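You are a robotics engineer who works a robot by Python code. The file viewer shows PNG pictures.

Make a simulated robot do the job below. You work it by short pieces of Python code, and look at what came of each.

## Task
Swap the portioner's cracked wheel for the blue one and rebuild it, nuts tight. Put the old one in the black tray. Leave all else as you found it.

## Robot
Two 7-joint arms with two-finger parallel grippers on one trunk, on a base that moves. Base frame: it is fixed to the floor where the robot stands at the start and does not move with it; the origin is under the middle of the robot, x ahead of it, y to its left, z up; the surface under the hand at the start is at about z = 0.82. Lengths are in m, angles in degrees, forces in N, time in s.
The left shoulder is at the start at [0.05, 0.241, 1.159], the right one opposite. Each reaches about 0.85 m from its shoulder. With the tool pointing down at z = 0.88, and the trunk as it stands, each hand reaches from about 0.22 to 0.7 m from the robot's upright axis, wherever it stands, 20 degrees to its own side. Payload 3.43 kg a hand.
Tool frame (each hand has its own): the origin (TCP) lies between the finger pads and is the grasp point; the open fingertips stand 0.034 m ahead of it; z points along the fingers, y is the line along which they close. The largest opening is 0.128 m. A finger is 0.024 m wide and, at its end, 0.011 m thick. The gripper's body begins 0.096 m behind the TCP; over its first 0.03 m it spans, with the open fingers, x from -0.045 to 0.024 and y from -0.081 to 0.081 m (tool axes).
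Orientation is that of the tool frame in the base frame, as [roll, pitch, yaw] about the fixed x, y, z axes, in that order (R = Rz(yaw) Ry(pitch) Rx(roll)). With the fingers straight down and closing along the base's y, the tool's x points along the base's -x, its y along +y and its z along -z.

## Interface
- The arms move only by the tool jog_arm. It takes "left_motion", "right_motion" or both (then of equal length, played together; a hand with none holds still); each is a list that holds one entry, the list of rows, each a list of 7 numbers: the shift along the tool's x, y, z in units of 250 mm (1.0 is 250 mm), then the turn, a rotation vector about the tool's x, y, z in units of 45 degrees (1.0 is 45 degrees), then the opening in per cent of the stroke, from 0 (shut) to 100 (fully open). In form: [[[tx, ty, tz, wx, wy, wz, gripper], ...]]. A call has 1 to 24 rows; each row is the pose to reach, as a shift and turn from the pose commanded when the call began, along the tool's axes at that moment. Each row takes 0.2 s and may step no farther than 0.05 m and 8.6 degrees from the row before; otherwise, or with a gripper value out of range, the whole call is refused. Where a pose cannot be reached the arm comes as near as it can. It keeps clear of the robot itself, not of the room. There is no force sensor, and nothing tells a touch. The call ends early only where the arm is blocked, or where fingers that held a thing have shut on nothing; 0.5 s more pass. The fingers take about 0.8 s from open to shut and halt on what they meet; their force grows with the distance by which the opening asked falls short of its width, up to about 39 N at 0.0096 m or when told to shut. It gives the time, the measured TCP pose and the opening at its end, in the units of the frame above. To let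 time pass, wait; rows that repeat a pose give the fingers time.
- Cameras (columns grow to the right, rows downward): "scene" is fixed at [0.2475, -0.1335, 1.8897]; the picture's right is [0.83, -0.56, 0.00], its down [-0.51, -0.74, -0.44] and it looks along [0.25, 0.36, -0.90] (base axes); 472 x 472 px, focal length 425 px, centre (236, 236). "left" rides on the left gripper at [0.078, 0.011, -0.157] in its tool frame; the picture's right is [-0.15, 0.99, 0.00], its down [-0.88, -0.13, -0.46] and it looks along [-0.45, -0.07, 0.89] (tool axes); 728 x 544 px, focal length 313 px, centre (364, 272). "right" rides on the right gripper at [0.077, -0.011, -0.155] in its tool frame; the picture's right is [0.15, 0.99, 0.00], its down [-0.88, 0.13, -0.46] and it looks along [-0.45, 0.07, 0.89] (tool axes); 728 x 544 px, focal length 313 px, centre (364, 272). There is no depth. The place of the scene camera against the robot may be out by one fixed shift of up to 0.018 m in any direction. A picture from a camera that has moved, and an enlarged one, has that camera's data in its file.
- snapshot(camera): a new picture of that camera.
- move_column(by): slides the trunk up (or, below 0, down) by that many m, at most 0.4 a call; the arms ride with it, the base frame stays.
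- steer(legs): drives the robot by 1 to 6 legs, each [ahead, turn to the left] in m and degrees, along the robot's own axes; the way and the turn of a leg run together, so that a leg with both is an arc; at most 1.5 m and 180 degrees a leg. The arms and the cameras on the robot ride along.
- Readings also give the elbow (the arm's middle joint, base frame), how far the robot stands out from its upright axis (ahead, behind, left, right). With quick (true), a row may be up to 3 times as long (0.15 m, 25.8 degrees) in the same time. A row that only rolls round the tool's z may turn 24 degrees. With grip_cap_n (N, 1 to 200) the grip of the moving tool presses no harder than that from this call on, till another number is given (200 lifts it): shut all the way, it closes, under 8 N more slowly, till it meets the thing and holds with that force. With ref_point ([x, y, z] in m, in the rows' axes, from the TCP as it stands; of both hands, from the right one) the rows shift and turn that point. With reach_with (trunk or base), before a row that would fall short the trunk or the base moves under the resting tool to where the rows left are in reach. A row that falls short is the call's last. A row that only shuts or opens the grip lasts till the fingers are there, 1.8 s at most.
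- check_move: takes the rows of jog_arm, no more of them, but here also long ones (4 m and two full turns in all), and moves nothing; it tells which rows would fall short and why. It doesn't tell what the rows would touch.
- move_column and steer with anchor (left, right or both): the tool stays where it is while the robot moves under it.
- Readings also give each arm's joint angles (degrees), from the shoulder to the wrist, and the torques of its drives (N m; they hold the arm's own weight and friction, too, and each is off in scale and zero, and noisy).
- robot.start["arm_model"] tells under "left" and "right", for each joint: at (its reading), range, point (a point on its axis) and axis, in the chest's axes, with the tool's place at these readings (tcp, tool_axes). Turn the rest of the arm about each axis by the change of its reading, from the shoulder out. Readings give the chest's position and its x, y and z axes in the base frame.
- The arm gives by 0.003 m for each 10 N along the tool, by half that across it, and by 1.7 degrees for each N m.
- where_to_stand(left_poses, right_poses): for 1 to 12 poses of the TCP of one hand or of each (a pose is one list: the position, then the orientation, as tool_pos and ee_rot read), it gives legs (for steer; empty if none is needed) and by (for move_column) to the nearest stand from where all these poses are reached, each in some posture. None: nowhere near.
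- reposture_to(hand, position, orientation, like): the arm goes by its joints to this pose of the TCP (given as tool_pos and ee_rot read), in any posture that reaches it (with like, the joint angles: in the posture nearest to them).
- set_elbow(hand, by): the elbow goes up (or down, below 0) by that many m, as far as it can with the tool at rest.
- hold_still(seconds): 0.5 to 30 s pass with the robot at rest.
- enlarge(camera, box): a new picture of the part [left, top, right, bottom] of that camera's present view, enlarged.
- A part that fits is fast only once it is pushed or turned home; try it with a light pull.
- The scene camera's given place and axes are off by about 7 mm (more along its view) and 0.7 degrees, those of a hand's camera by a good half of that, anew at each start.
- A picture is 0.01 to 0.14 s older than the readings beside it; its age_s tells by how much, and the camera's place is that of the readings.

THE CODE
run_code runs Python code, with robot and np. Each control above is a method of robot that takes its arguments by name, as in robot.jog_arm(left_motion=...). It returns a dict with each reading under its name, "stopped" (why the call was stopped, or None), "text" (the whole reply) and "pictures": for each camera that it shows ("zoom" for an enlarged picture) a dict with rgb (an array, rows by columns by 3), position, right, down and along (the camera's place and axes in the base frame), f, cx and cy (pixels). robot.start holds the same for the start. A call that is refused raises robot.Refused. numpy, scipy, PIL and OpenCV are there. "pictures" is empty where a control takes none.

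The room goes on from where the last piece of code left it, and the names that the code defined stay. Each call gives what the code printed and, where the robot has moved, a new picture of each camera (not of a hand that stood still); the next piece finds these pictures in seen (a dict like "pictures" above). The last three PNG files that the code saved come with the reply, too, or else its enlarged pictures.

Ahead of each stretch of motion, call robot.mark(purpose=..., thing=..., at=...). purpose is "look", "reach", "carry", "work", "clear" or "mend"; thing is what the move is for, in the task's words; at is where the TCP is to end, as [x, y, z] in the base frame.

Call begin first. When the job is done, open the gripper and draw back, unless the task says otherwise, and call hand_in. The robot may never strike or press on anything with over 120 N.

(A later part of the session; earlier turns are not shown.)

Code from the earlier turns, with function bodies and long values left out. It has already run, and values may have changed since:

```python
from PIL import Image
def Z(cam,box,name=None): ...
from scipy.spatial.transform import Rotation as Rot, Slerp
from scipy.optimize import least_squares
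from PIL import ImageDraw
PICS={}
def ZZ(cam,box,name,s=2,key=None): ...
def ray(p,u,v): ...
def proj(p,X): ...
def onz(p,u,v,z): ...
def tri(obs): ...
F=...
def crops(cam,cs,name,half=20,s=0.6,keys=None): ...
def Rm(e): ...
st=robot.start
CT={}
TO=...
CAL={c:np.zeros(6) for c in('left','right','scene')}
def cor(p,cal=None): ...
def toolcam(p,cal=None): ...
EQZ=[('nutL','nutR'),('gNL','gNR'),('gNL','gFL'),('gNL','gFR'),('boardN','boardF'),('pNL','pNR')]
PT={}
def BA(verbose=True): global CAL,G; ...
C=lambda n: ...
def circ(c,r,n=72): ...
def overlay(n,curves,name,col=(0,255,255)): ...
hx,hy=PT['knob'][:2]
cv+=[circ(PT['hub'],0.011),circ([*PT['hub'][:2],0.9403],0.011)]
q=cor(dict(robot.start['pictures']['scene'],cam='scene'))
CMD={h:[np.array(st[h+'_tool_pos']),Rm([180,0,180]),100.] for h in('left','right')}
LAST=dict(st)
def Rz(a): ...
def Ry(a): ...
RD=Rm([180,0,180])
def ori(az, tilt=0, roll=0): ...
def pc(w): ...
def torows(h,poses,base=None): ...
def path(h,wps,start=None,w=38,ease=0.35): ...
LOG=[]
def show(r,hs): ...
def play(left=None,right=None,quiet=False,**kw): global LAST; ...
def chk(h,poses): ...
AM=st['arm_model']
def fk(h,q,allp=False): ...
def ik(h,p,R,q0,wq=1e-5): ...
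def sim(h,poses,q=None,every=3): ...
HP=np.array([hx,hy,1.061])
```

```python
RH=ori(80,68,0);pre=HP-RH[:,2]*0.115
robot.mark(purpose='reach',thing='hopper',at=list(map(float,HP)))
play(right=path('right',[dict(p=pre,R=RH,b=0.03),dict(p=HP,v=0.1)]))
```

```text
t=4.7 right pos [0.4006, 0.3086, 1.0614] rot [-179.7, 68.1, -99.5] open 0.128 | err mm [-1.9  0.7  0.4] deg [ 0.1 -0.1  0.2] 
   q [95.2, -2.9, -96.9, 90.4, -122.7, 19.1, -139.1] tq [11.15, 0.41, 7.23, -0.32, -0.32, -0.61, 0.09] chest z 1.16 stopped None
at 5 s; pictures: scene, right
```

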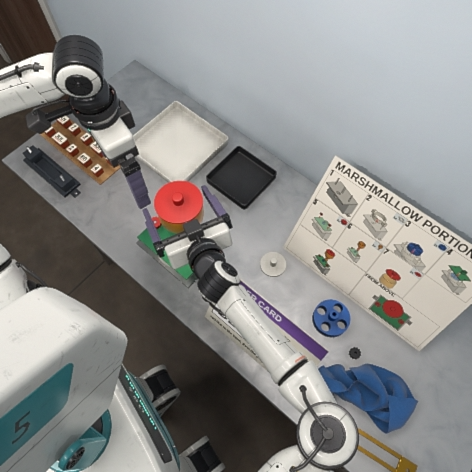

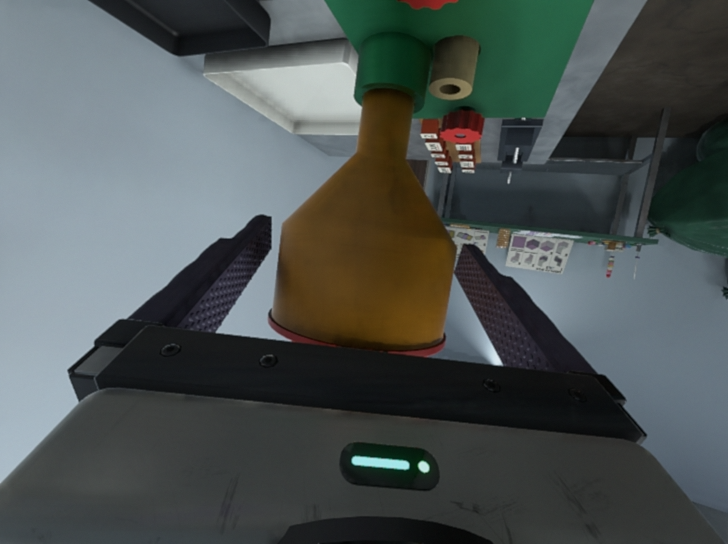

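```python
ZZ('right',[330,0,570,180],'a.png',key='R1')
ZZ('right',[130,20,600,372],None,key='R1w')
overlay('R1w',cv,'b.png')
print(PICS['R1']['position'],LAST['robot x, y, heading'],LAST['left_tool_pos'],LAST['chest position'])
print(fk('right',LAST['right_joint angles'])[0])
```

```text
[0.3828 0.1363 1.0485] [-0.0005, -0.0014, 0.1] [0.3276, 0.3537, 1.2256] [0.0001, -0.0003, 1.16]
[0.4011 0.3084 1.0605]
at 5 s; pictures: a.png, b.png
```

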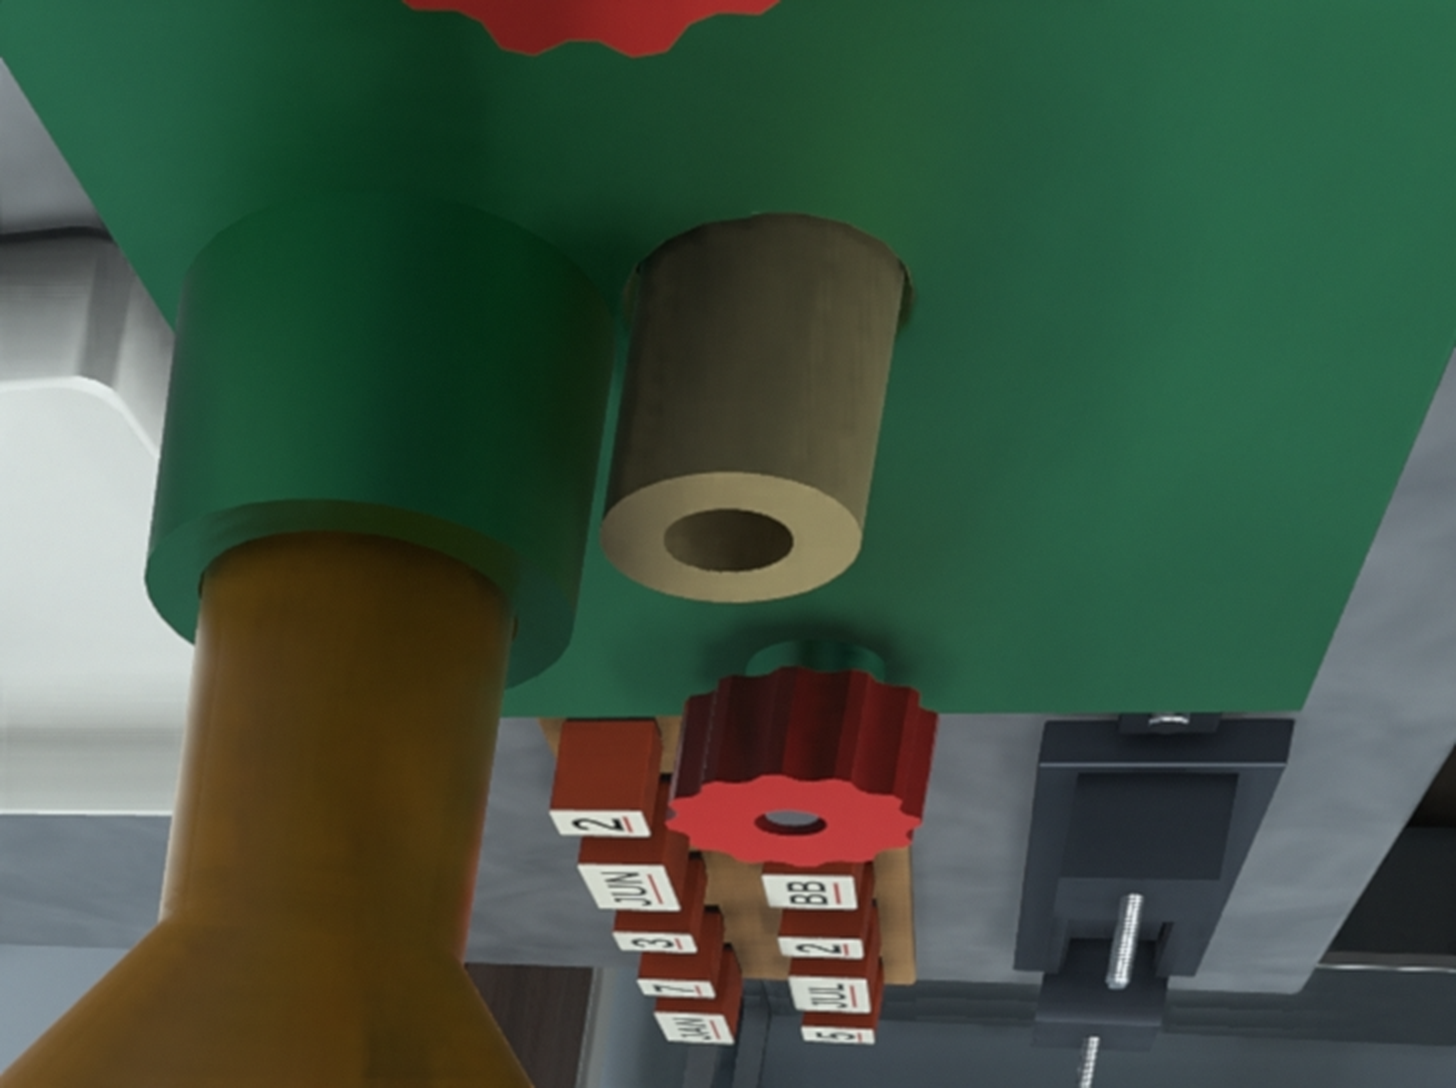

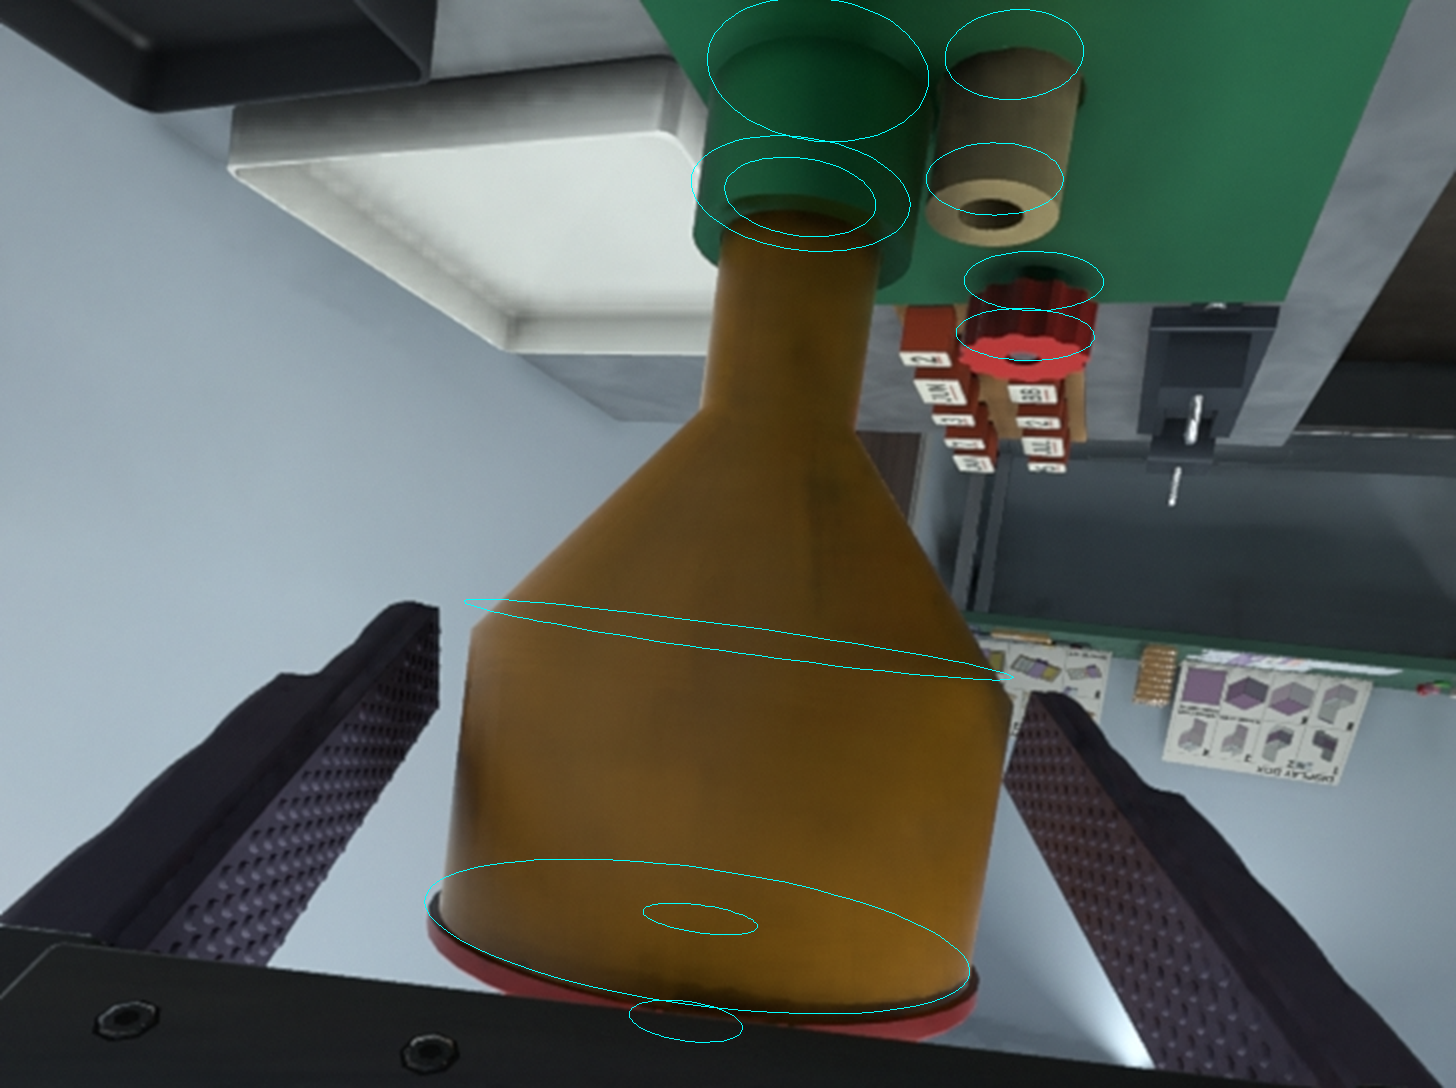

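```python
def ct(p,r):
    h=p['cam'];R=Rm(r[h+'_ee_rot']);t=np.array(r[h+'_tool_pos'])
    return (R.T@np.stack([p['right'],p['down'],p['along']],1),R.T@(p['position']-t))
print(ct(PICS['R1'],LAST),CT['right'])
for h,k in(('left','L0'),('right','R0')):
    R=np.array(AM[h]['tool_axes']).T;t=np.array(AM[h]['tcp'])+[0,0,1.159];p=PICS[k]
    print(R.T@np.stack([p['right'],p['down'],p['along']],1),R.T@(p['position']-t))
```

```text
(array([[ 0.1474, -0.8808, -0.4501],
       [ 0.9891,  0.1301,  0.0694],
       [-0.0027, -0.4554,  0.8903]]), array([ 0.0764, -0.0117, -0.1555])) (array([[ 0.1462, -0.8817, -0.4486],
       [ 0.9893,  0.1312,  0.0647],
       [ 0.0019, -0.4532,  0.8913]]), array([ 0.078 , -0.0113, -0.1548]))
[[-0.1458 -0.8805 -0.4511]
 [ 0.9893 -0.1297 -0.0668]
 [ 0.0003 -0.456   0.89  ]] [ 0.078   0.0101 -0.1564]
[[ 0.1465 -0.8816 -0.4488]
 [ 0.9892  0.1314  0.0649]
 [ 0.0018 -0.4535  0.8912]] [ 0.077  -0.0111 -0.1546]
at 5 s; pictures: none, as the robot has not moved
```

```python
def orth(R): U,_,Vt=np.linalg.svd(R);return U@Vt
CT['right']=(orth(CT['right'][0]+ct(PICS['R1'],LAST)[0]),np.array([0.0771,-0.0113,-0.155]))
CT['left']=(orth(np.array([[-0.1455,-0.8805,-0.4511],[0.9893,-0.1297,-0.0668],[0.0003,-0.456,0.89]])),np.array([0.078,0.0104,-0.1568]))
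# rigid correction of my book-keeping of the commanded poses
Rt=orth(np.array(AM['right']['tool_axes']).T+Rm(st['right_ee_rot']));D=Rt@RD.T
CMD['right']=[np.array([0.3721,0.0176,1.2618])+D@(CMD['right'][0]-st['right_tool_pos']),D@CMD['right'][1],100.]
CMD['left']=[np.array([0.3278,0.3537,1.226]),orth(np.array(AM['left']['tool_axes']).T+Rm(st['left_ee_rot'])+RD),100.]
show(LAST,['right','left'])
def fuse(p,r,cmd=None):
    h=p['cam']
    if h=='scene': p['view']='scene';return p
    Rc=orth(np.stack([p['right'],p['down'],p['along']],1));R1=Rc@CT[h][0].T;R2=Rm(r[h+'_ee_rot'])
    R=orth(R1+R2+(cmd[1] if cmd else 0));ts=[p['position']-R@CT[h][1],np.array(r[h+'_tool_pos'])]+([cmd[0]] if cmd else [])
    t=np.mean(ts,0);p['tool']=(t,R);p['view']=(h,r['t'])
    p['position']=t+R@CT[h][1];p['right'],p['down'],p['along']=(R@CT[h][0]).T;return p
for k,p in PICS.items():
    if k.startswith('R1'): fuse(p,LAST,CMD['right'])
    else: fuse(p,st,CMD['left'] if p['cam']=='left' else [np.array([0.3721,0.0176,1.2618]),Rt])
_ZZ=ZZ
def ZZ(cam,box,name,s=2,key=None,free=True):
    p=_ZZ(cam,box,name,s,key);return fuse(p,LAST,CMD[cam] if(free and cam!='scene') else None)
NU={}
def cor(p,cal=None,nu=None):
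    c=(cal or CAL)[p['cam']];R=orth(np.stack([p['right'],p['down'],p['along']],1));t=p['position']
    v=(NU if nu is None else nu).get(p.get('view'))
    if v is not None:
        D=Rot.from_rotvec(v[3:]).as_matrix();t=t+v[:3];R=D@R
    q=dict(p);q['position']=t+R@c[:3];q['right'],q['down'],q['along']=(R@Rot.from_rotvec(c[3:]).as_matrix()).T;return q
def toolcam(p,cal=None):
    R,t=CT[p['cam']];q=dict(p);q['position']=t;q['right'],q['down'],q['along']=R.T;return cor(q,cal,{})
EQXY=[];EXTRA=[]
def BA(verbose=True,only=None):
    global CAL,G,NU
    names=list(F);X0=[]
    views=sorted({PICS[n]['view'] for k in F for n in F[k]}-{'scene'});nv=len(views)
    for k in names:
        o=F[k]
        if k in PT: X0.append(PT[k])
        elif len(o)>1: X0.append(tri([(cor(PICS[n]),*uv) for n,uv in o.items()])[0])
        else:
            n,uv=list(o.items())[0]; X0.append(onz(PICS[n],*uv,0.94))
    g0=np.array([0.012,0.064,0.034,0.024,-0.103,0.028,0.052]);o=25+6*nv
    x0=np.concatenate([CAL['left'],CAL['right'],CAL['scene'],G,np.ravel([NU.get(v,np.zeros(6)) for v in views]),np.ravel(X0)])
    def res(x,lab=None):
        cal=dict(left=x[:6],right=x[6:12],scene=x[12:18]);g=x[18:25];nu=dict(zip(views,x[25:o].reshape(-1,6)));X=dict(zip(names,x[o:].reshape(-1,3)));r=[];cache={}
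        for k in names:
            for n,uv in F[k].items():
                if n not in cache: cache[n]=cor(PICS[n],cal,nu)
                q=cache[n];d=(X[k]-q['position'])@q['along'];sig=np.hypot(1.0/q['f'],0.0002/d)
                e=(proj(q,X[k])-uv)/q['f'];r+=list(e/sig)
                if lab is not None: lab.append((k,n,e*d*1000))
        for n,w,uv in TO:
            if ('t',n) not in cache: cache[('t',n)]=toolcam(PICS[n],cal)
            q=cache[('t',n)]
            if w[0]=='tip': P=[w[1]*g[0],w[2]*(g[1]-(0.064-w[3]/2 if len(w)>3 else 0)),g[2]]
            else: P=[g[3],[-g[6],-g[5],g[5],g[6]][w[1]],g[4]]
            e=(proj(q,P)-uv)/q['f'];r+=list(e/0.0008)
            if lab is not None: lab.append((w,n,e*1000*np.linalg.norm(P-q['position'])))
        for c in('left','right'): r+=list(cal[c][:3]/[0.003,0.003,0.006])+list(cal[c][3:]/0.006)
        r+=list(cal['scene'][:3]/0.012)+list(cal['scene'][3:]/0.01)
        for v in views: r+=list(nu[v][:3]/0.0004)+list(nu[v][3:]/0.0015)
        r+=list((g-g0)/np.array([.001,.0003,.0005,.001,.02,.02,.02]))
        for a,b in EQZ: r.append((X[a][2]-X[b][2])/0.0003)
        for a,b in EQXY: r+=list((X[a]-X[b])[:2]/0.0004)
        for fn in EXTRA: r+=list(np.atleast_1d(fn(X)))
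        r+=list((X['hub']-(X['nutL']+X['nutR'])/2)[:2]/0.0005)
        return np.array(r)
    s=least_squares(res,x0,x_scale=0.001,loss='soft_l1',f_scale=2,max_nfev=25);x=s.x
    CAL=dict(left=x[:6],right=x[6:12],scene=x[12:18]);G=x[18:25];NU=dict(zip(views,x[25:o].reshape(-1,6)))
    sd=np.sqrt(np.diag(np.linalg.pinv(s.jac.T@s.jac)))
    for i,k in enumerate(names): PT[k]=x[o+3*i:o+3+3*i]
    lab=[];res(x,lab)
    print('cost',s.cost,'n',len(s.fun)-len(x));print(CAL,G);print('sd',sd[:18])
    for v in views: print(v,np.round(NU[v]*1000,1))
    for i,k in enumerate(names):
        if only is None or k in only: print(k,PT[k],np.round(sd[o+3*i:o+3+3*i]*1000,1))
    if verbose:
        for l in lab:
            if np.linalg.norm(l[2])>0.6: print(l)
F['hub']['R1']=(729,540);F['nutL']['R1']=(791,820)
F['gNL']['R1']=(1302,710)
del F['boardF'];EQZ.remove(('boardN','boardF'));del F['boardN']['Rfull0']
BA()
```

```text
t=4.7 right pos [0.4006, 0.3086, 1.0614] rot [-179.7, 68.1, -99.5] open 0.128 | err mm [-1.   0.4 -0.2] deg [-0.  -0.   0.1] 
   q [95.2, -2.9, -96.9, 90.4, -122.7, 19.1, -139.1] tq [11.15, 0.41, 7.23, -0.32, -0.32, -0.61, 0.09] chest z 1.16 stopped None
t=4.7 left pos [0.3276, 0.3537, 1.2256] rot [-179.9, 0.0, 179.9] open 0.1279 | err mm [-0.2  0.  -0.4] deg [-0.1  0.  -0.1] 
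   q [0.8, 131.3, 28.0, 99.2, 137.2, -104.7, 26.2] tq [6.82, 5.04, 4.5, -4.66, 0.0, 0.01, 0.0] chest z 1.16 stopped None
cost 14.631399538956158 n 72
{'left': array([-0.0007,  0.0009,  0.0034,  0.0064,  0.0036, -0.0008]), 'right': array([-0.0013, -0.0012, -0.0099, -0.0123, -0.0042, -0.0003]), 'scene': array([-0.002 ,  0.0055,  0.014 , -0.0082,  0.0014,  0.0031])} [ 0.0116  0.0644  0.0338  0.023  -0.1041  0.0292  0.0531]
sd [0.0002 0.0006 0.0008 0.0026 0.0009 0.0006 0.0002 0.0006 0.0009 0.0027 0.0011 0.0008 0.0024 0.0025 0.0024 0.0028 0.0025 0.0016]
('left', 0.0) [ 0.2 -0.   0.  -0.5 -0.8  0.2]
('right', 0.0) [-0.1  0.1  0.1  1.2  0.3  0.4]
('right', 4.7) [-0.1 -0.1 -0.1 -0.5 -0.3  0.3]
nutL [0.3528 0.3666 0.9612] [0.6 0.7 0.7]
nutR [0.3878 0.2317 0.9613] [0.6 0.6 0.8]
hub [0.3702 0.2992 0.9626] [0.5 0.6 0.7]
knob [0.4021 0.3078 1.1151] [0.4 0.5 0.6]
gNL [0.298  0.3654 0.9436] [0.7 0.7 0.8]
gNR [0.3396 0.2061 0.9435] [0.6 0.6 0.8]
gFL [0.4013 0.3918 0.9436] [0.7 0.8 0.9]
gFR [0.443  0.2331 0.9436] [0.7 0.7 0.9]
pNL [0.2904 0.3708 0.9102] [0.7 0.8 1. ]
pNR [0.3353 0.1977 0.9102] [0.7 0.6 1. ]
blue [ 0.5918 -0.0456  0.8734] [1.7 1.  3.1]
bn1 [ 0.5843 -0.1431  0.8396] [1.7 1.3 3.2]
cardTR [ 0.4966 -0.1082  0.9808] [0.9 1.  1.6]
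boardN [0.299  0.6328 0.83  ] [1.2 4.4 7.3]
pad [0.5617 0.1535 0.8524] [1.  0.8 1.7]
cardBL [0.3379 0.1376 0.8248] [0.9 0.9 2. ]
sheetBL [0.6112 0.1765 0.8283] [1.2 0.8 2. ]
at 5 s; pictures: none, as the robot has not moved
```

```python
hx,hy=PT['knob'][:2]
def fitcirc(obs,c0,r0,fix=()):
    # obs: (picture, points on a level circle)
    def f(x):
        r=[]
        for q,pts in obs:
            cc=proj(q,circ(x[:3],x[3],1440))
            for uv in pts:
                d=np.linalg.norm(cc-uv,axis=1);i=min(d.argmin(),1439);t=cc[i+1]-cc[i];t/=np.linalg.norm(t);r.append(t[0]*(uv[1]-cc[i][1])-t[1]*(uv[0]-cc[i][0]))
        return np.array(r+[(x[i]-[*c0,r0][i])*1e5 for i in fix])
    s=least_squares(f,[*c0,r0],x_scale=0.001,diff_step=1e-5);return s.x,np.round(s.fun,1)
print('socket top',fitcirc([(C('R1'),[(146,578),(192,642),(335,499),(480,535),(573,632),(510,687),(200,521)]),(C('R0'),[(578,560),(680,462),(740,487),(633,625)])],[hx,hy,0.968],0.0195))
print('socket foot',fitcirc([(C('R1'),[(186,272),(230,222),(560,258),(612,322)]),(C('R0'),[(529,532),(560,465),(615,437)]),(C('S0'),[(595,492),(525,556),(570,540)])],[hx,hy,0.9436],0.0195))
print('lid',fitcirc([(C('L0'),[(465,815),(1006,825),(750,1053),(725,578)]),(C('R0'),[(1370,680),(950,1033),(1170,501)]),(C('S0'),[(249,238),(475,47),(670,220)])],[hx,hy,1.095],0.052))
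cv=[circ([hx,hy,z],r) for z,r in[(1.095,0.052),(1.092,0.052),(1.0435,0.049),(0.9436,0.0195),(0.968,0.0195),(0.968,0.0135),(1.0,0.0135)]]
overlay('R1w',cv,'b.png')
print(PICS['R1w']['tool'][0],CMD['right'][0])
```

```text
socket top (array([0.4018, 0.3071, 0.9678, 0.0195]), array([ 0.9, -1.3,  2.1, -1.3,  1.4, -0.2, -1.8, -1.3, -0.5, -1.7,  2.3]))
socket foot (array([0.4022, 0.3082, 0.9437, 0.0199]), array([-1.8,  2.5, -2.5,  2.1,  1. ,  1.2, -1.8, -0.2, -1.3, -0.4]))
lid (array([0.4021, 0.3076, 1.0965, 0.0514]), array([-0.6, -0.8, -1. , -0.2,  0.3,  1. ,  0.4,  0.4, -0.1,  0.8]))
[0.401  0.3083 1.0618] [0.4016 0.3082 1.0616]
at 5 s; pictures: b.png
```

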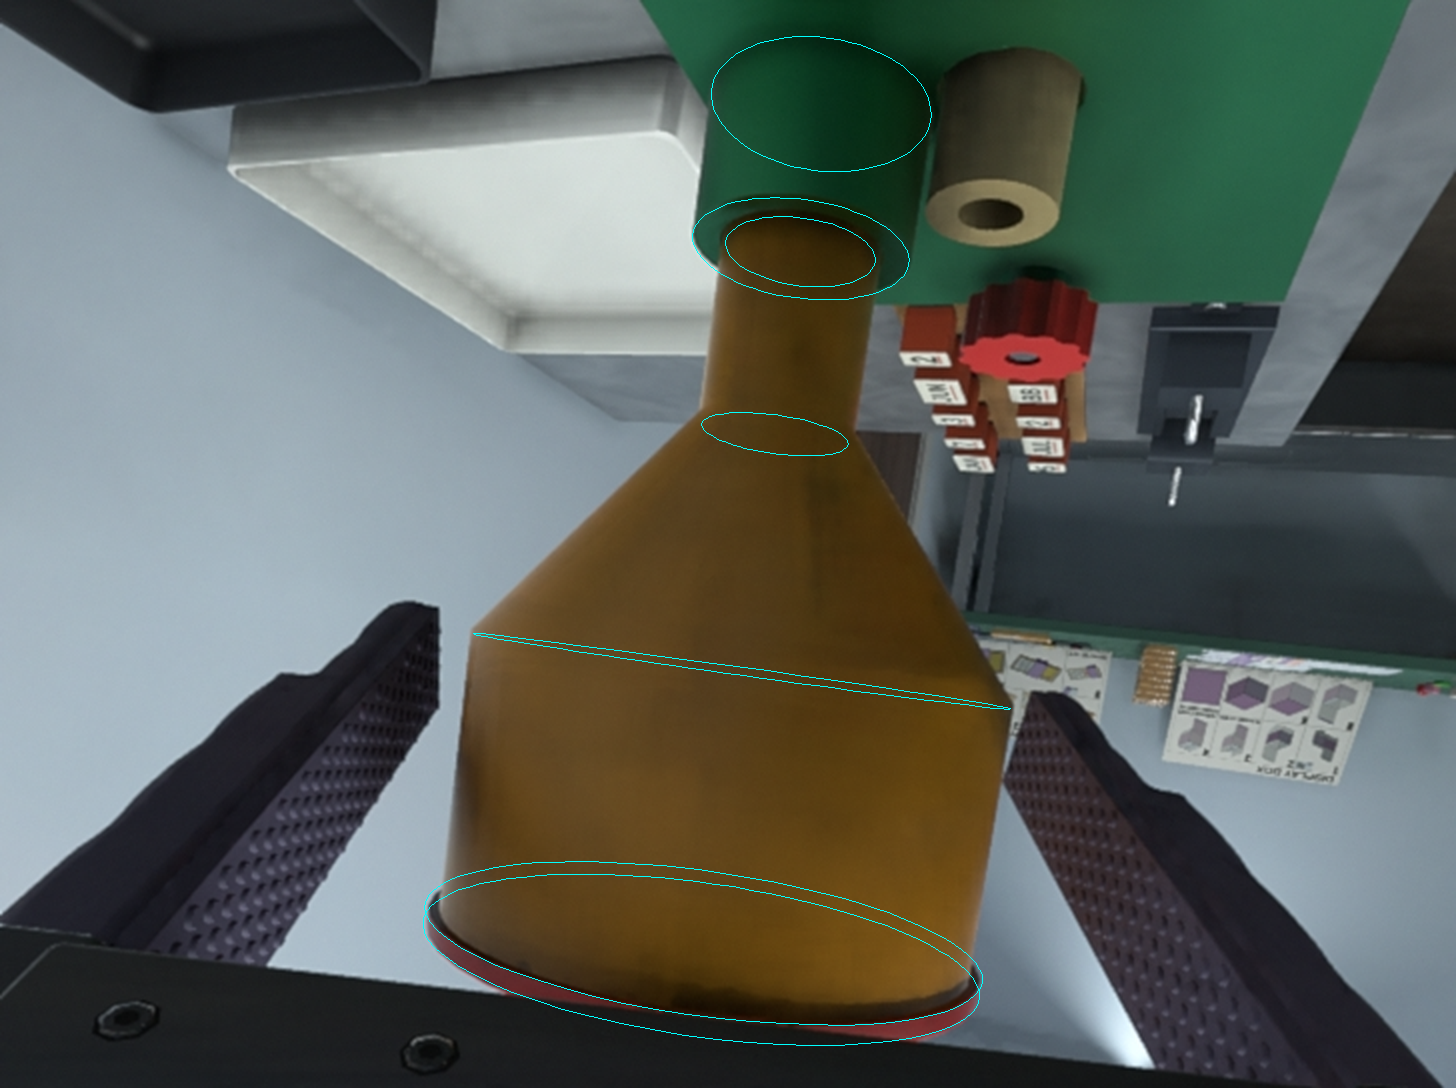

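```python
HG=CMD['right'][0]+[0.0007,0,0.001];RH=CMD['right'][1]
play(right=[(HG,RH,90),(HG,RH,0)],grip_cap_n=30)
ZZ('right',[330,0,570,180],None,key='Rhop0',free=False)
robot.mark(purpose='work',thing='hopper',at=list(map(float,HG+[0,0,0.045])))
play(right=path('right',[dict(p=HG+[0,0,0.007],v=0.02)]))
ZZ('right',[330,0,570,180],'a.png',key='Rhop1',free=False)
```

```text
t=6.2 right pos [0.4026, 0.3084, 1.0616] rot [-179.5, 68.1, -99.4] open 0.0991 | err mm [ 0.3  0.2 -1. ] deg [-0.  -0.1  0. ] 
   q [95.5, -2.8, -97.0, 90.3, -122.3, 18.9, -139.2] tq [11.29, 0.31, 7.2, -0.65, -0.22, -0.71, 0.03] chest z 1.16 stopped None
t=7.2 right pos [0.4025, 0.3095, 1.0697] rot [-179.5, 68.0, -99.4] open 0.0991 | err mm [0.2 1.3 0.1] deg [-0.1 -0.1  0. ] 
   q [96.7, -2.8, -97.0, 90.3, -120.8, 18.7, -139.5] tq [12.03, -0.23, 7.71, -1.08, -0.37, -0.94, -0.05] chest z 1.16 stopped None
at 7 s; pictures: scene, right, a.png
```

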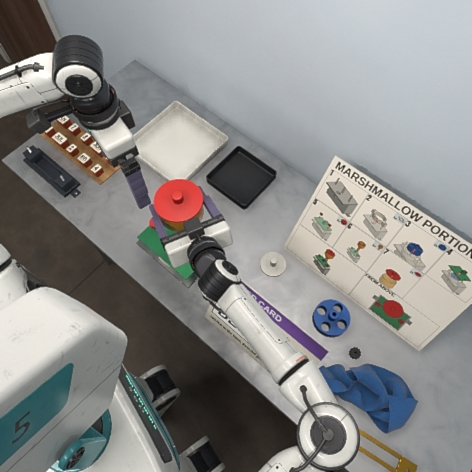

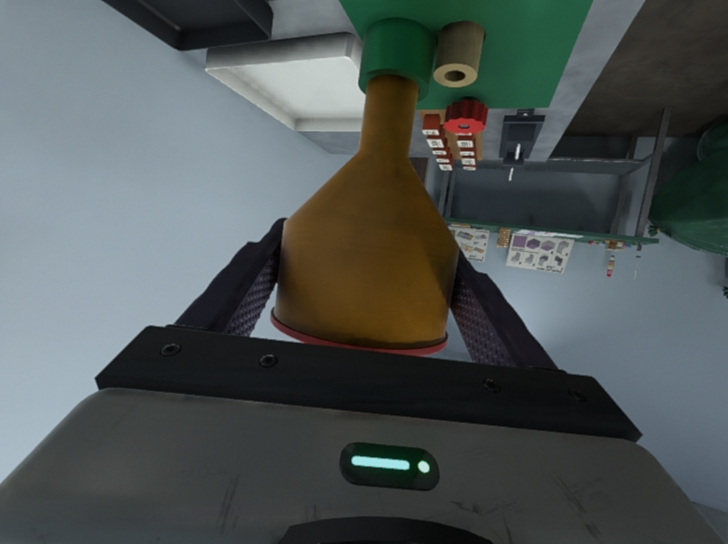

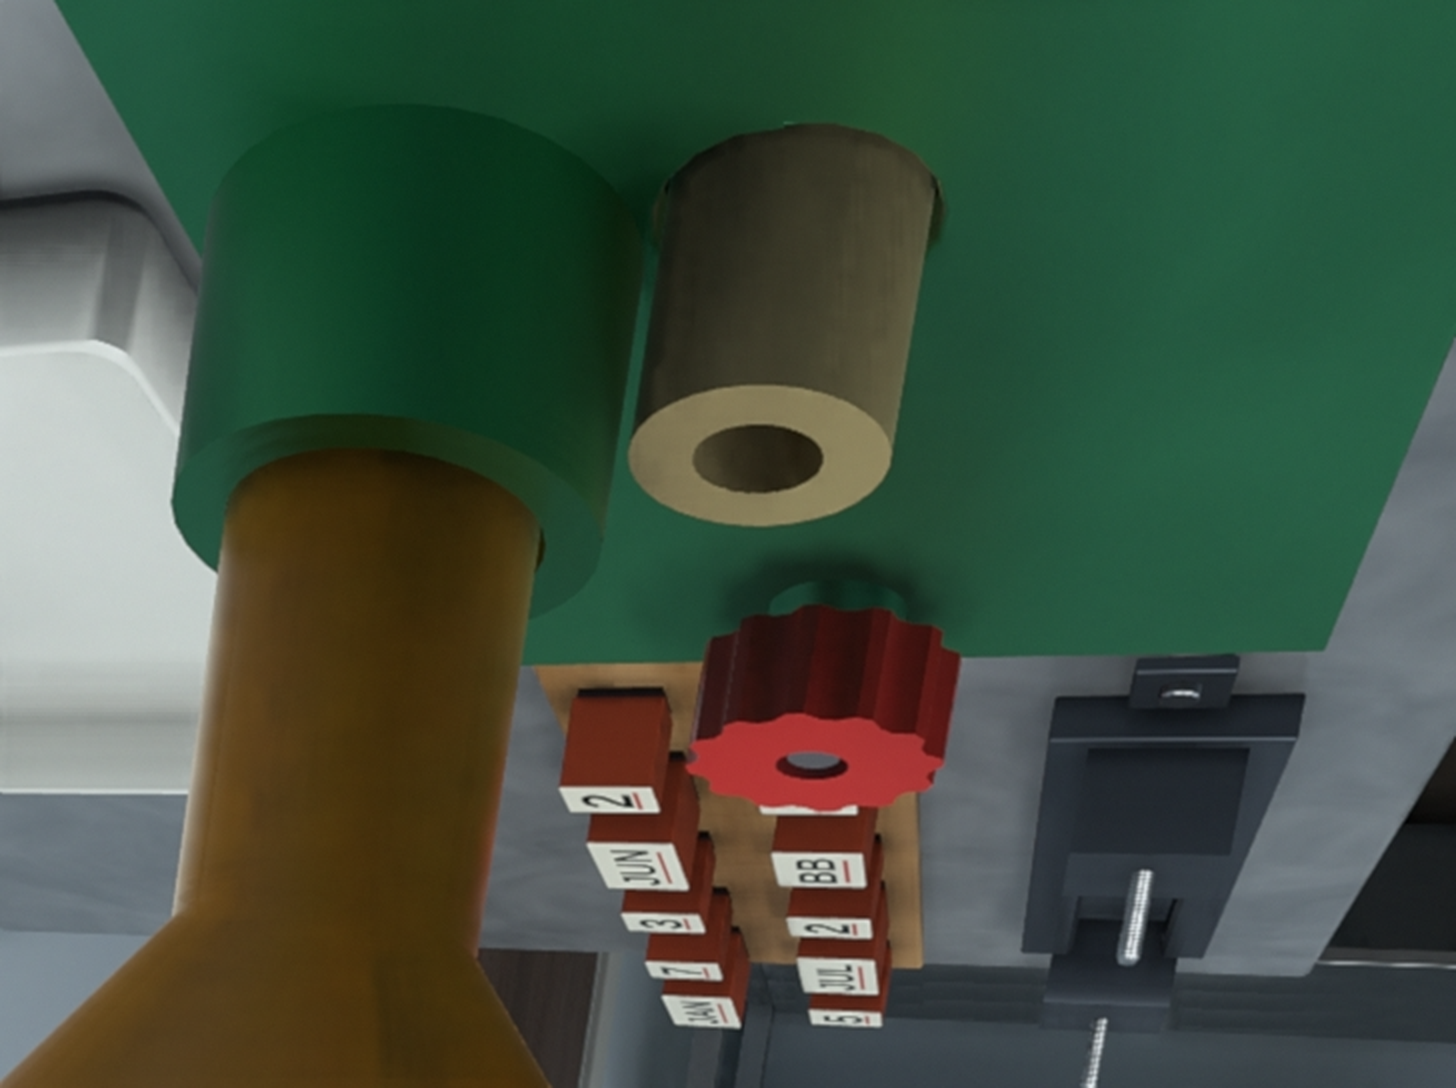

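```python
from scipy.ndimage import map_coordinates
def lobes(q,c,r=0.0141,n=12):
    a=np.linspace(0,2*np.pi,720,endpoint=False);uv=proj(q,np.array(c)+r*np.stack([np.cos(a),np.sin(a),0*a],1))
    im=q['rgb'].astype(float);s=map_coordinates(im[...,0]-im[...,1],[uv[:,1]-.5,uv[:,0]-.5],order=1)
    z=[np.mean(s*np.exp(1j*k*a)) for k in(n-1,n,n+1)]
    return round(np.degrees(np.angle(z[1]))/n%(360/n),1),np.round(np.abs(z),1)
for k in('nutL','nutR'): print(k,[lobes(C(n),PT[k]) for n in('L0','R0','S0')])
PARK=np.array([0.42,-0.20,1.11]);RP=Rz(-18)@RH
pr=path('right',[dict(p=HG+[0,0,0.034],v=0.06),dict(p=HG+[0,0,0.052],v=0.1,b=0.015),dict(p=[0.38,0.1,1.115],R=Rz(-5)@RH,b=0.08),dict(p=PARK,R=RP)])
print(len(pr));sim('right',pr,every=4);chk('right',pr[:24])
for k in('nutL','nutR'):
    ps=path('left',[dict(p=[*PT[k][:2],0.981])]);sim('left',ps,every=20)
```

```text
nutL [(np.float64(18.3), array([ 4.1, 18.8,  5.4])), (np.float64(18.3), array([ 1.8, 16.2,  4.3])), (np.float64(18.4), array([ 2.5, 13.9,  5.3]))]
nutR [(np.float64(18.2), array([ 1.5, 15.5,  3.9])), (np.float64(18.1), array([ 3. , 19.7,  6.8])), (np.float64(18.3), array([ 7.6, 23.1,  5.3]))]
18
0 [0.402 0.308 1.072] [  97.   -3.  -97.   90. -120.   19. -139.] 0.0 elbow [ 0.36 -0.21  1.2 ]
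4 [0.399 0.273 1.115] [ 103.    4.  -95.   98. -115.   21. -139.] 0.0 elbow [ 0.35 -0.24  1.23]
8 [0.385 0.114 1.115] [ 104.   34.  -95.  125. -117.   23. -139.] 0.0 elbow [ 0.31 -0.4   1.22]
12 [ 0.399 -0.045  1.113] [  93.   66.  -84.  136.  -90.   28. -172.] 0.0111 elbow [ 0.19 -0.52  1.17]
16 [ 0.419 -0.191  1.11 ] [  31.   63.   -4.  139.  -90.   62. -172.] 0.0737 elbow [ 0.14 -0.52  1.05]
17 [ 0.42 -0.2   1.11] [  31.   55.    3.  138.  -90.   74. -172.] 0.0775 elbow [ 0.16 -0.49  1.02]
right hand would fall short: row 14, 15, 16, 17, 18 (row 14: joint 3, 5 at its end (1 is at the shoulder); short by 0.028 m and 1.0 degrees; another posture of the arm reaches the last pose; with reach_with the robot looks for a place from which the rows are in reach)
0 [0.329 0.354 1.215] [   1.  130.   27.  101.  136. -103.   27.] 0.0 elbow [0.07 0.47 1.37]
7 [0.353 0.367 0.981] [-14. 116.  12. 122. 111. -74.  35.] 0.0 elbow [0.1  0.52 1.29]
0 [0.33  0.349 1.217] [   0.  131.   28.  101.  137. -103.   27.] 0.0 elbow [0.07 0.47 1.37]
8 [0.388 0.232 0.981] [-32. 144.  29. 119. 125. -58.  48.] 0.0 elbow [0.2  0.41 1.37]
at 7 s; pictures: scene
```

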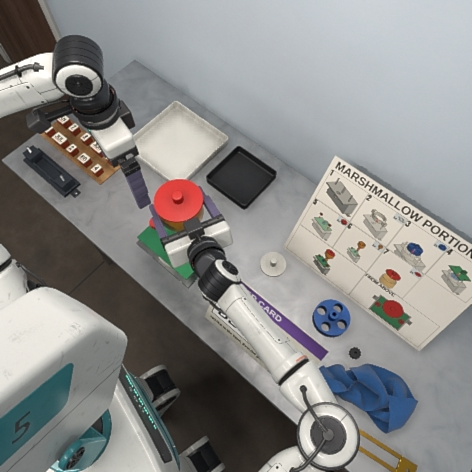

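```python
for P_,a in(([0.45,-0.2,1.11],-35),([0.46,-0.21,1.11],-40),([0.44,-0.19,1.09],-35)):
    pr=path('right',[dict(p=HG+[0,0,0.034],v=0.06),dict(p=HG+[0,0,0.052],v=0.1,b=0.015),dict(p=[0.41,0.1,1.115],R=Rz(-13)@RH,b=0.08),dict(p=P_,R=Rz(a)@RH)])
    print(len(pr));sim('right',pr,every=6);chk('right',pr[:24])
```

```text
18
0 [0.402 0.308 1.072] [  97.   -3.  -97.   90. -120.   19. -139.] 0.0 elbow [ 0.36 -0.21  1.2 ]
6 [0.407 0.193 1.115] [ 100.   18.  -91.  113. -126.   29. -131.] 0.0 elbow [ 0.35 -0.32  1.21]
12 [ 0.429 -0.046  1.113] [ 104.   63.  -95.  137. -116.   28. -142.] 0.0 elbow [ 0.2  -0.51  1.19]
17 [ 0.45 -0.2   1.11] [ 156.   88. -147.  136.  -90.   27. -172.] 0.0098 elbow [ 0.07 -0.55  1.17]
right hand would fall short: row 17, 18 (row 17: joint 7 at its end (1 is at the shoulder); short by 0.011 m and 0.0 degrees; another posture of the arm reaches the last pose; with reach_with the robot looks for a place from which the rows are in reach)
18
0 [0.402 0.308 1.073] [  97.   -3.  -97.   90. -120.   19. -140.] 0.0 elbow [ 0.36 -0.21  1.2 ]
6 [0.407 0.188 1.115] [  99.   19.  -91.  114. -126.   30. -130.] 0.0 elbow [ 0.35 -0.32  1.21]
12 [ 0.434 -0.051  1.113] [ 103.   64.  -94.  137. -120.   30. -137.] 0.0 elbow [ 0.2  -0.51  1.19]
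17 [ 0.46 -0.21  1.11] [ 105.   90.  -96.  135.  -95.   29. -168.] 0.0 elbow [ 0.07 -0.55  1.16]
every row is in reach
18
0 [0.402 0.308 1.072] [  97.   -3.  -97.   90. -120.   19. -139.] 0.0 elbow [ 0.36 -0.21  1.2 ]
6 [0.406 0.198 1.115] [ 100.   17.  -91.  112. -126.   29. -131.] 0.0 elbow [ 0.35 -0.31  1.21]
12 [ 0.425 -0.041  1.103] [ 102.   63.  -95.  138. -121.   28. -138.] 0.0 elbow [ 0.21 -0.51  1.19]
17 [ 0.44 -0.19  1.09] [ 101.   90.  -97.  138.  -94.   25. -172.] 0.003 elbow [ 0.07 -0.55  1.16]
every row is in reach
at 7 s; pictures: scene
```

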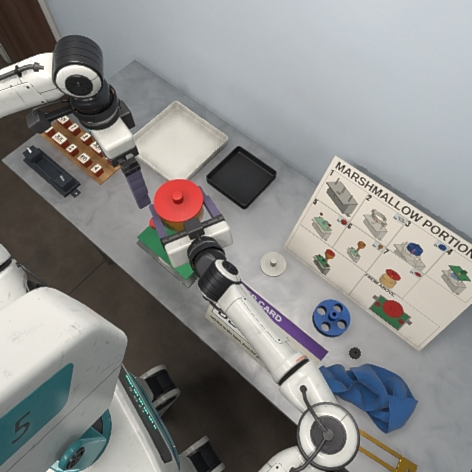

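```python
q=C('Rfull0');print('wall foot',onz(q,50,0,0),onz(q,205,318,0))
print('nut top',fitcirc([(C('R1'),[(756,820),(826,822),(791,833),(791,810)]),(C('R0'),[(973.5,368),(1012.5,363),(995,347.5),(990,385)])],PT['nutL'],0.004))
print([ (z,proj(C('R1'),[PT['nutL'][0]+0.015*np.cos(np.radians(168.3)),PT['nutL'][1]+0.015*np.sin(np.radians(168.3)),z]),proj(C('R1'),[PT['nutL'][0]+0.015*np.cos(np.radians(258.3)),PT['nutL'][1]+0.015*np.sin(np.radians(258.3)),z])) for z in(0.9615,0.9495,0.9475)])
PARK=np.array([0.46,-0.21,1.11]);RP=Rz(-40)@RH
pr=path('right',[dict(p=HG+[0,0,0.034],v=0.06),dict(p=HG+[0,0,0.052],v=0.1,b=0.015),dict(p=[0.41,0.1,1.115],R=Rz(-13)@RH,b=0.08),dict(p=PARK,R=RP)])
nL=PT['nutL'].copy()
pl=path('left',[dict(p=[nL[0]-0.008,nL[1],1.22],R=ori(-45),g=60,b=0.01),dict(p=[nL[0],nL[1],1.015],R=ori(-176.7),g=pc(0.046))],w=41)
print(len(pl));sim('left',pl,every=6);chk('left',pl[:24])
chk('left',[pl[8],pl[16],pl[-1]][:3]+[(np.array([nL[0],nL[1],0.984]),ori(-176.7),30)])
```

```text
wall foot [ 0.1347 -1.2332  0.    ] [ 0.6532 -1.0897  0.    ]
nut top (array([0.3528, 0.367 , 0.9612, 0.0041]), array([-0.8,  0.1, -1. , -0.8,  0.6,  0.4,  0. ,  1.8]))
[(0.9615, array([909.5686, 844.3956]), array([842.7835, 780.0722])), (0.9495, array([926.9768, 741.653 ]), array([861.1739, 668.9925])), (0.9475, array([929.8956, 724.4264]), array([864.2588, 650.3594]))]
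24
0 [0.328 0.354 1.226] [   0.  131.   28.   99.  137. -105.   25.] 0.0 elbow [0.07 0.47 1.37]
6 [0.344 0.366 1.216] [  -7.  126.   37.   97.  131. -108.  -19.] 0.0 elbow [0.09 0.49 1.35]
12 [0.348 0.367 1.14 ] [ -14.  115.   41.  108.  122. -104.  -62.] 0.0 elbow [0.1  0.52 1.29]
18 [0.351 0.367 1.063] [ -23.  108.   41.  117.  112.  -98. -108.] 0.0 elbow [0.1  0.53 1.25]
23 [0.353 0.367 1.015] [ -28.  105.   40.  120.  106.  -93. -138.] 0.0 elbow [0.11 0.54 1.23]
every row is in reach
every row is in reach
at 7 s; pictures: scene
```

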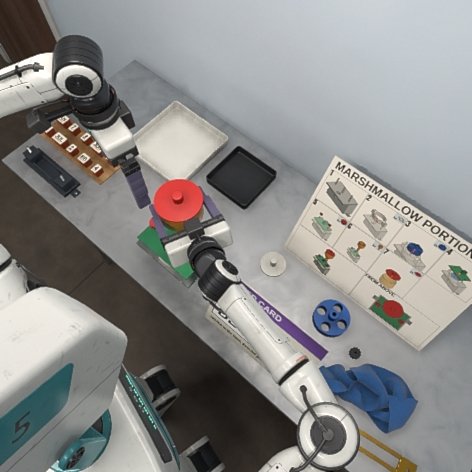

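```python
robot.mark(purpose='carry',thing='hopper with its lid (held aside while the left hand goes to the left nut)',at=list(map(float,PARK)))
play(left=pl,right=pr)
ZZ('left',[200,120,560,390],'a.png',key='L2')
ZZ('scene',[130,200,220,290],'b.png',key='S2')
print(proj(cor(ZZ('right',[0,0,728,544],None)),PT['hub'])/2)
```

```text
t=12.5 left pos [0.3525, 0.3665, 1.0147] rot [-179.9, 0.1, 3.3] open 0.0457 | err mm [-0.3 -0.1 -0.3] deg [ 0.1  0.1 -0. ] 
   q [-25.3, 106.0, 36.0, 119.8, 107.4, -91.4, -138.5] tq [9.1, 5.7, 5.88, -1.63, -0.08, -0.07, 0.06] chest z 1.1589 stopped None
t=12.5 right pos [0.4589, -0.209, 1.1101] rot [179.7, 67.8, -140.2] open 0.0991 | err mm [-1.1  1.   0.1] deg [-0.1  0.4 -0. ] 
   q [105.1, 89.7, -95.9, 135.4, -94.7, 29.0, -167.8] tq [5.4, -2.89, 6.36, -0.88, -0.1, -1.19, 0.0] chest z 1.1589 stopped None
[673.3364 191.6765]
at 12 s; pictures: scene, right, left, a.png, b.png
```

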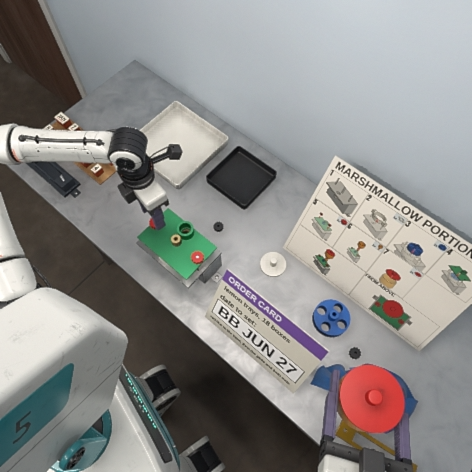

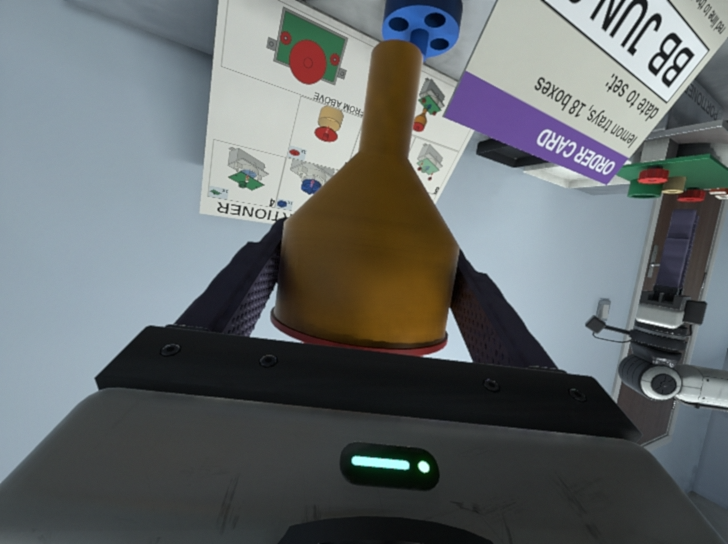

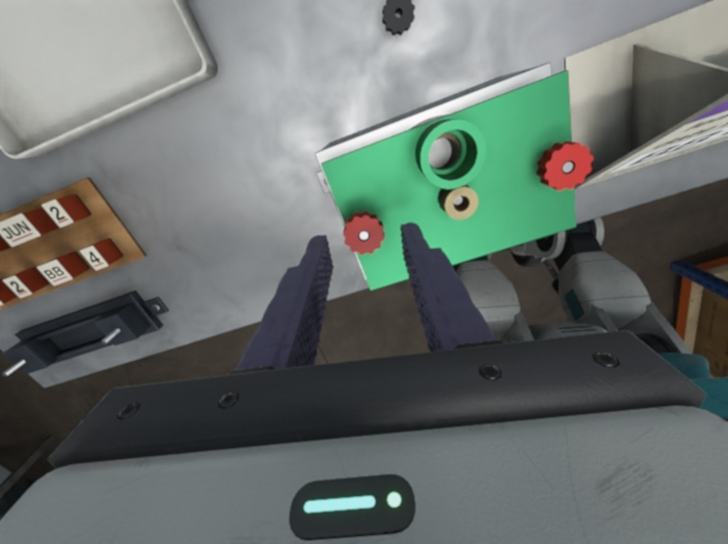

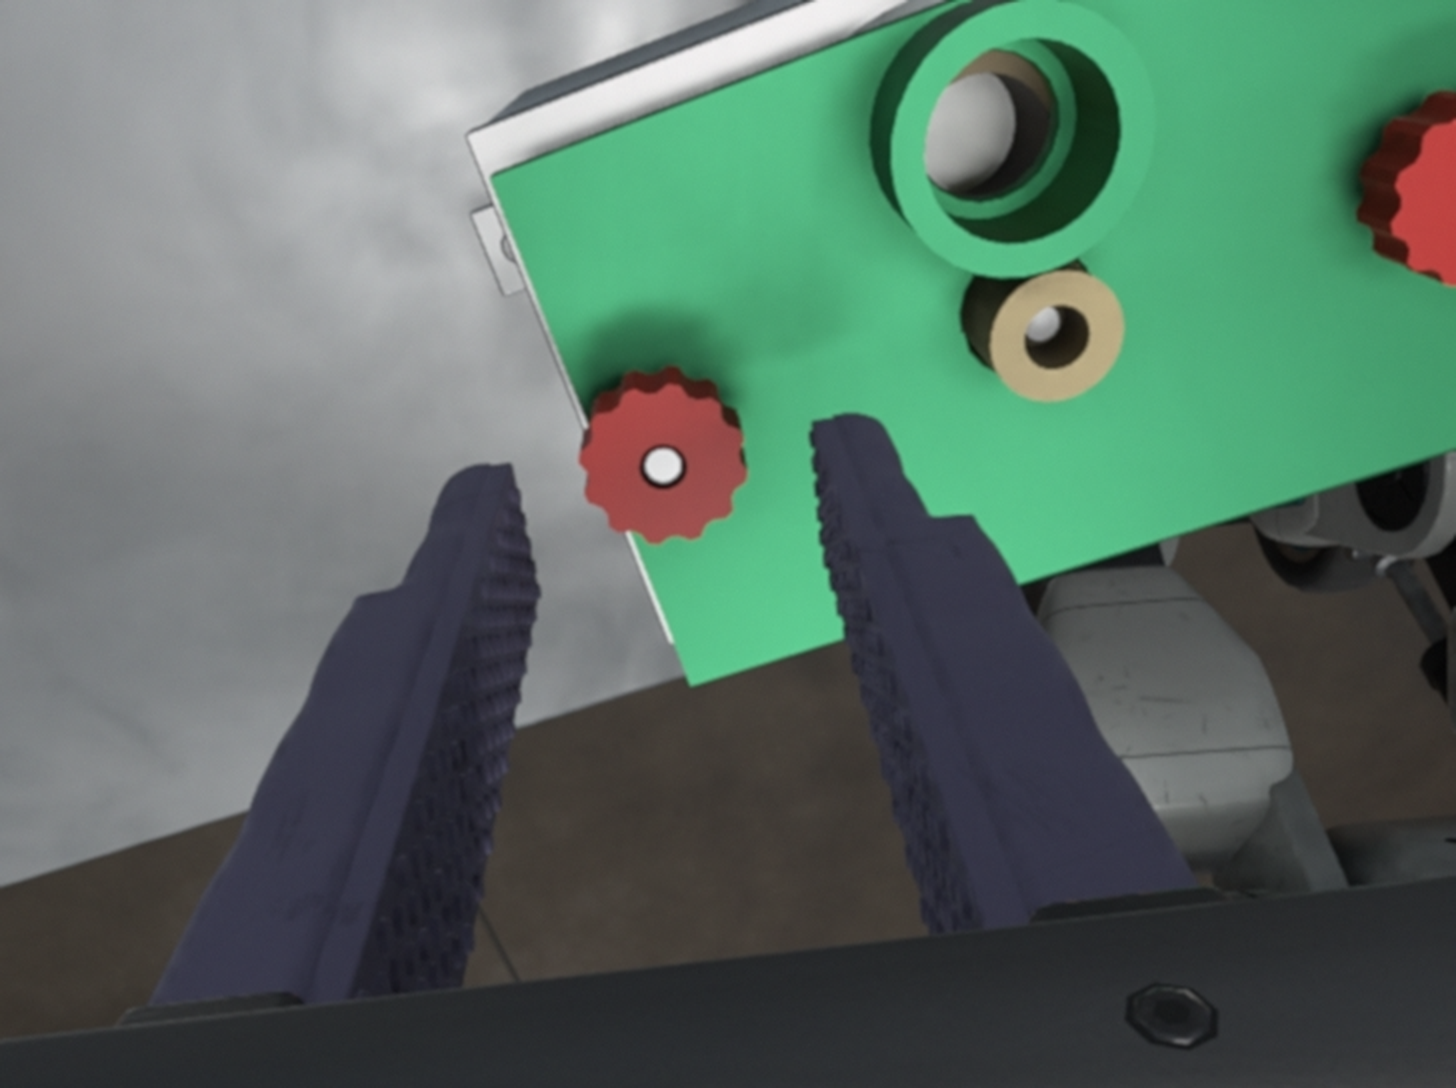

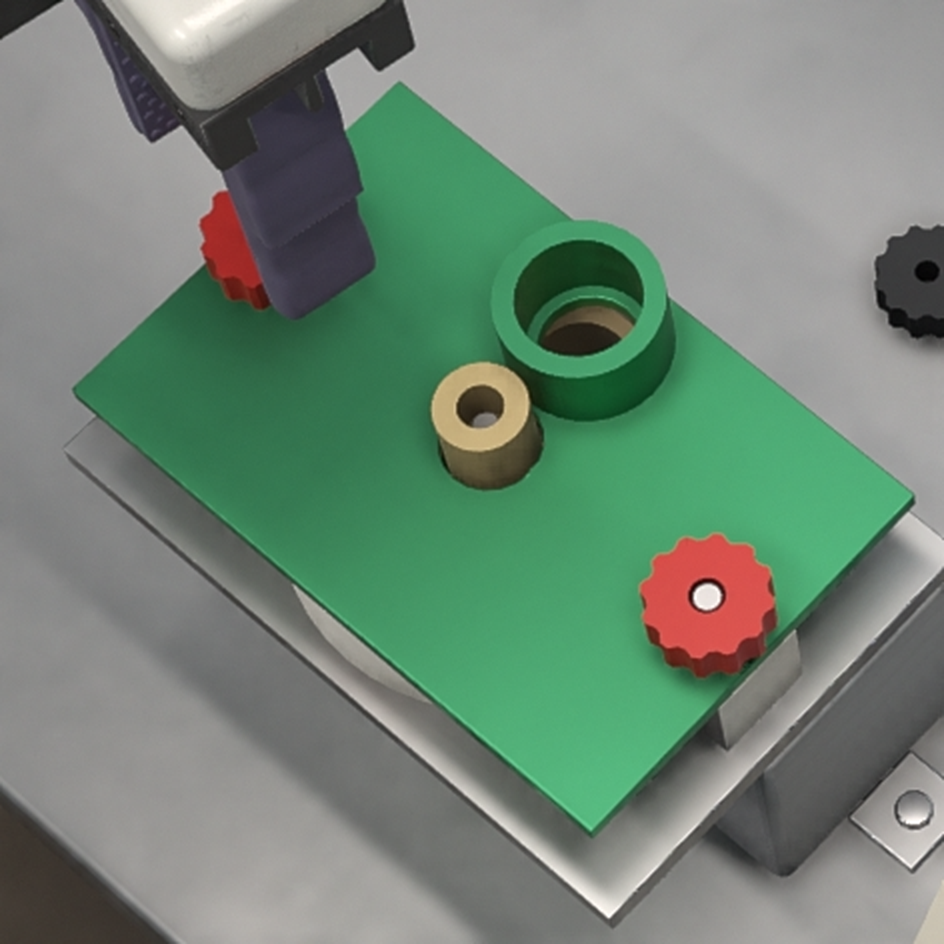

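```python
ZZ('left',[360,0,680,240],'a.png',key='L2b')
ZZ('right',[608,130,728,220],'b.png',key='R2')
ZZ('right',[350,0,510,120],'c.png',key='R2b')
```

```text
at 12 s; pictures: a.png, b.png, c.png
```

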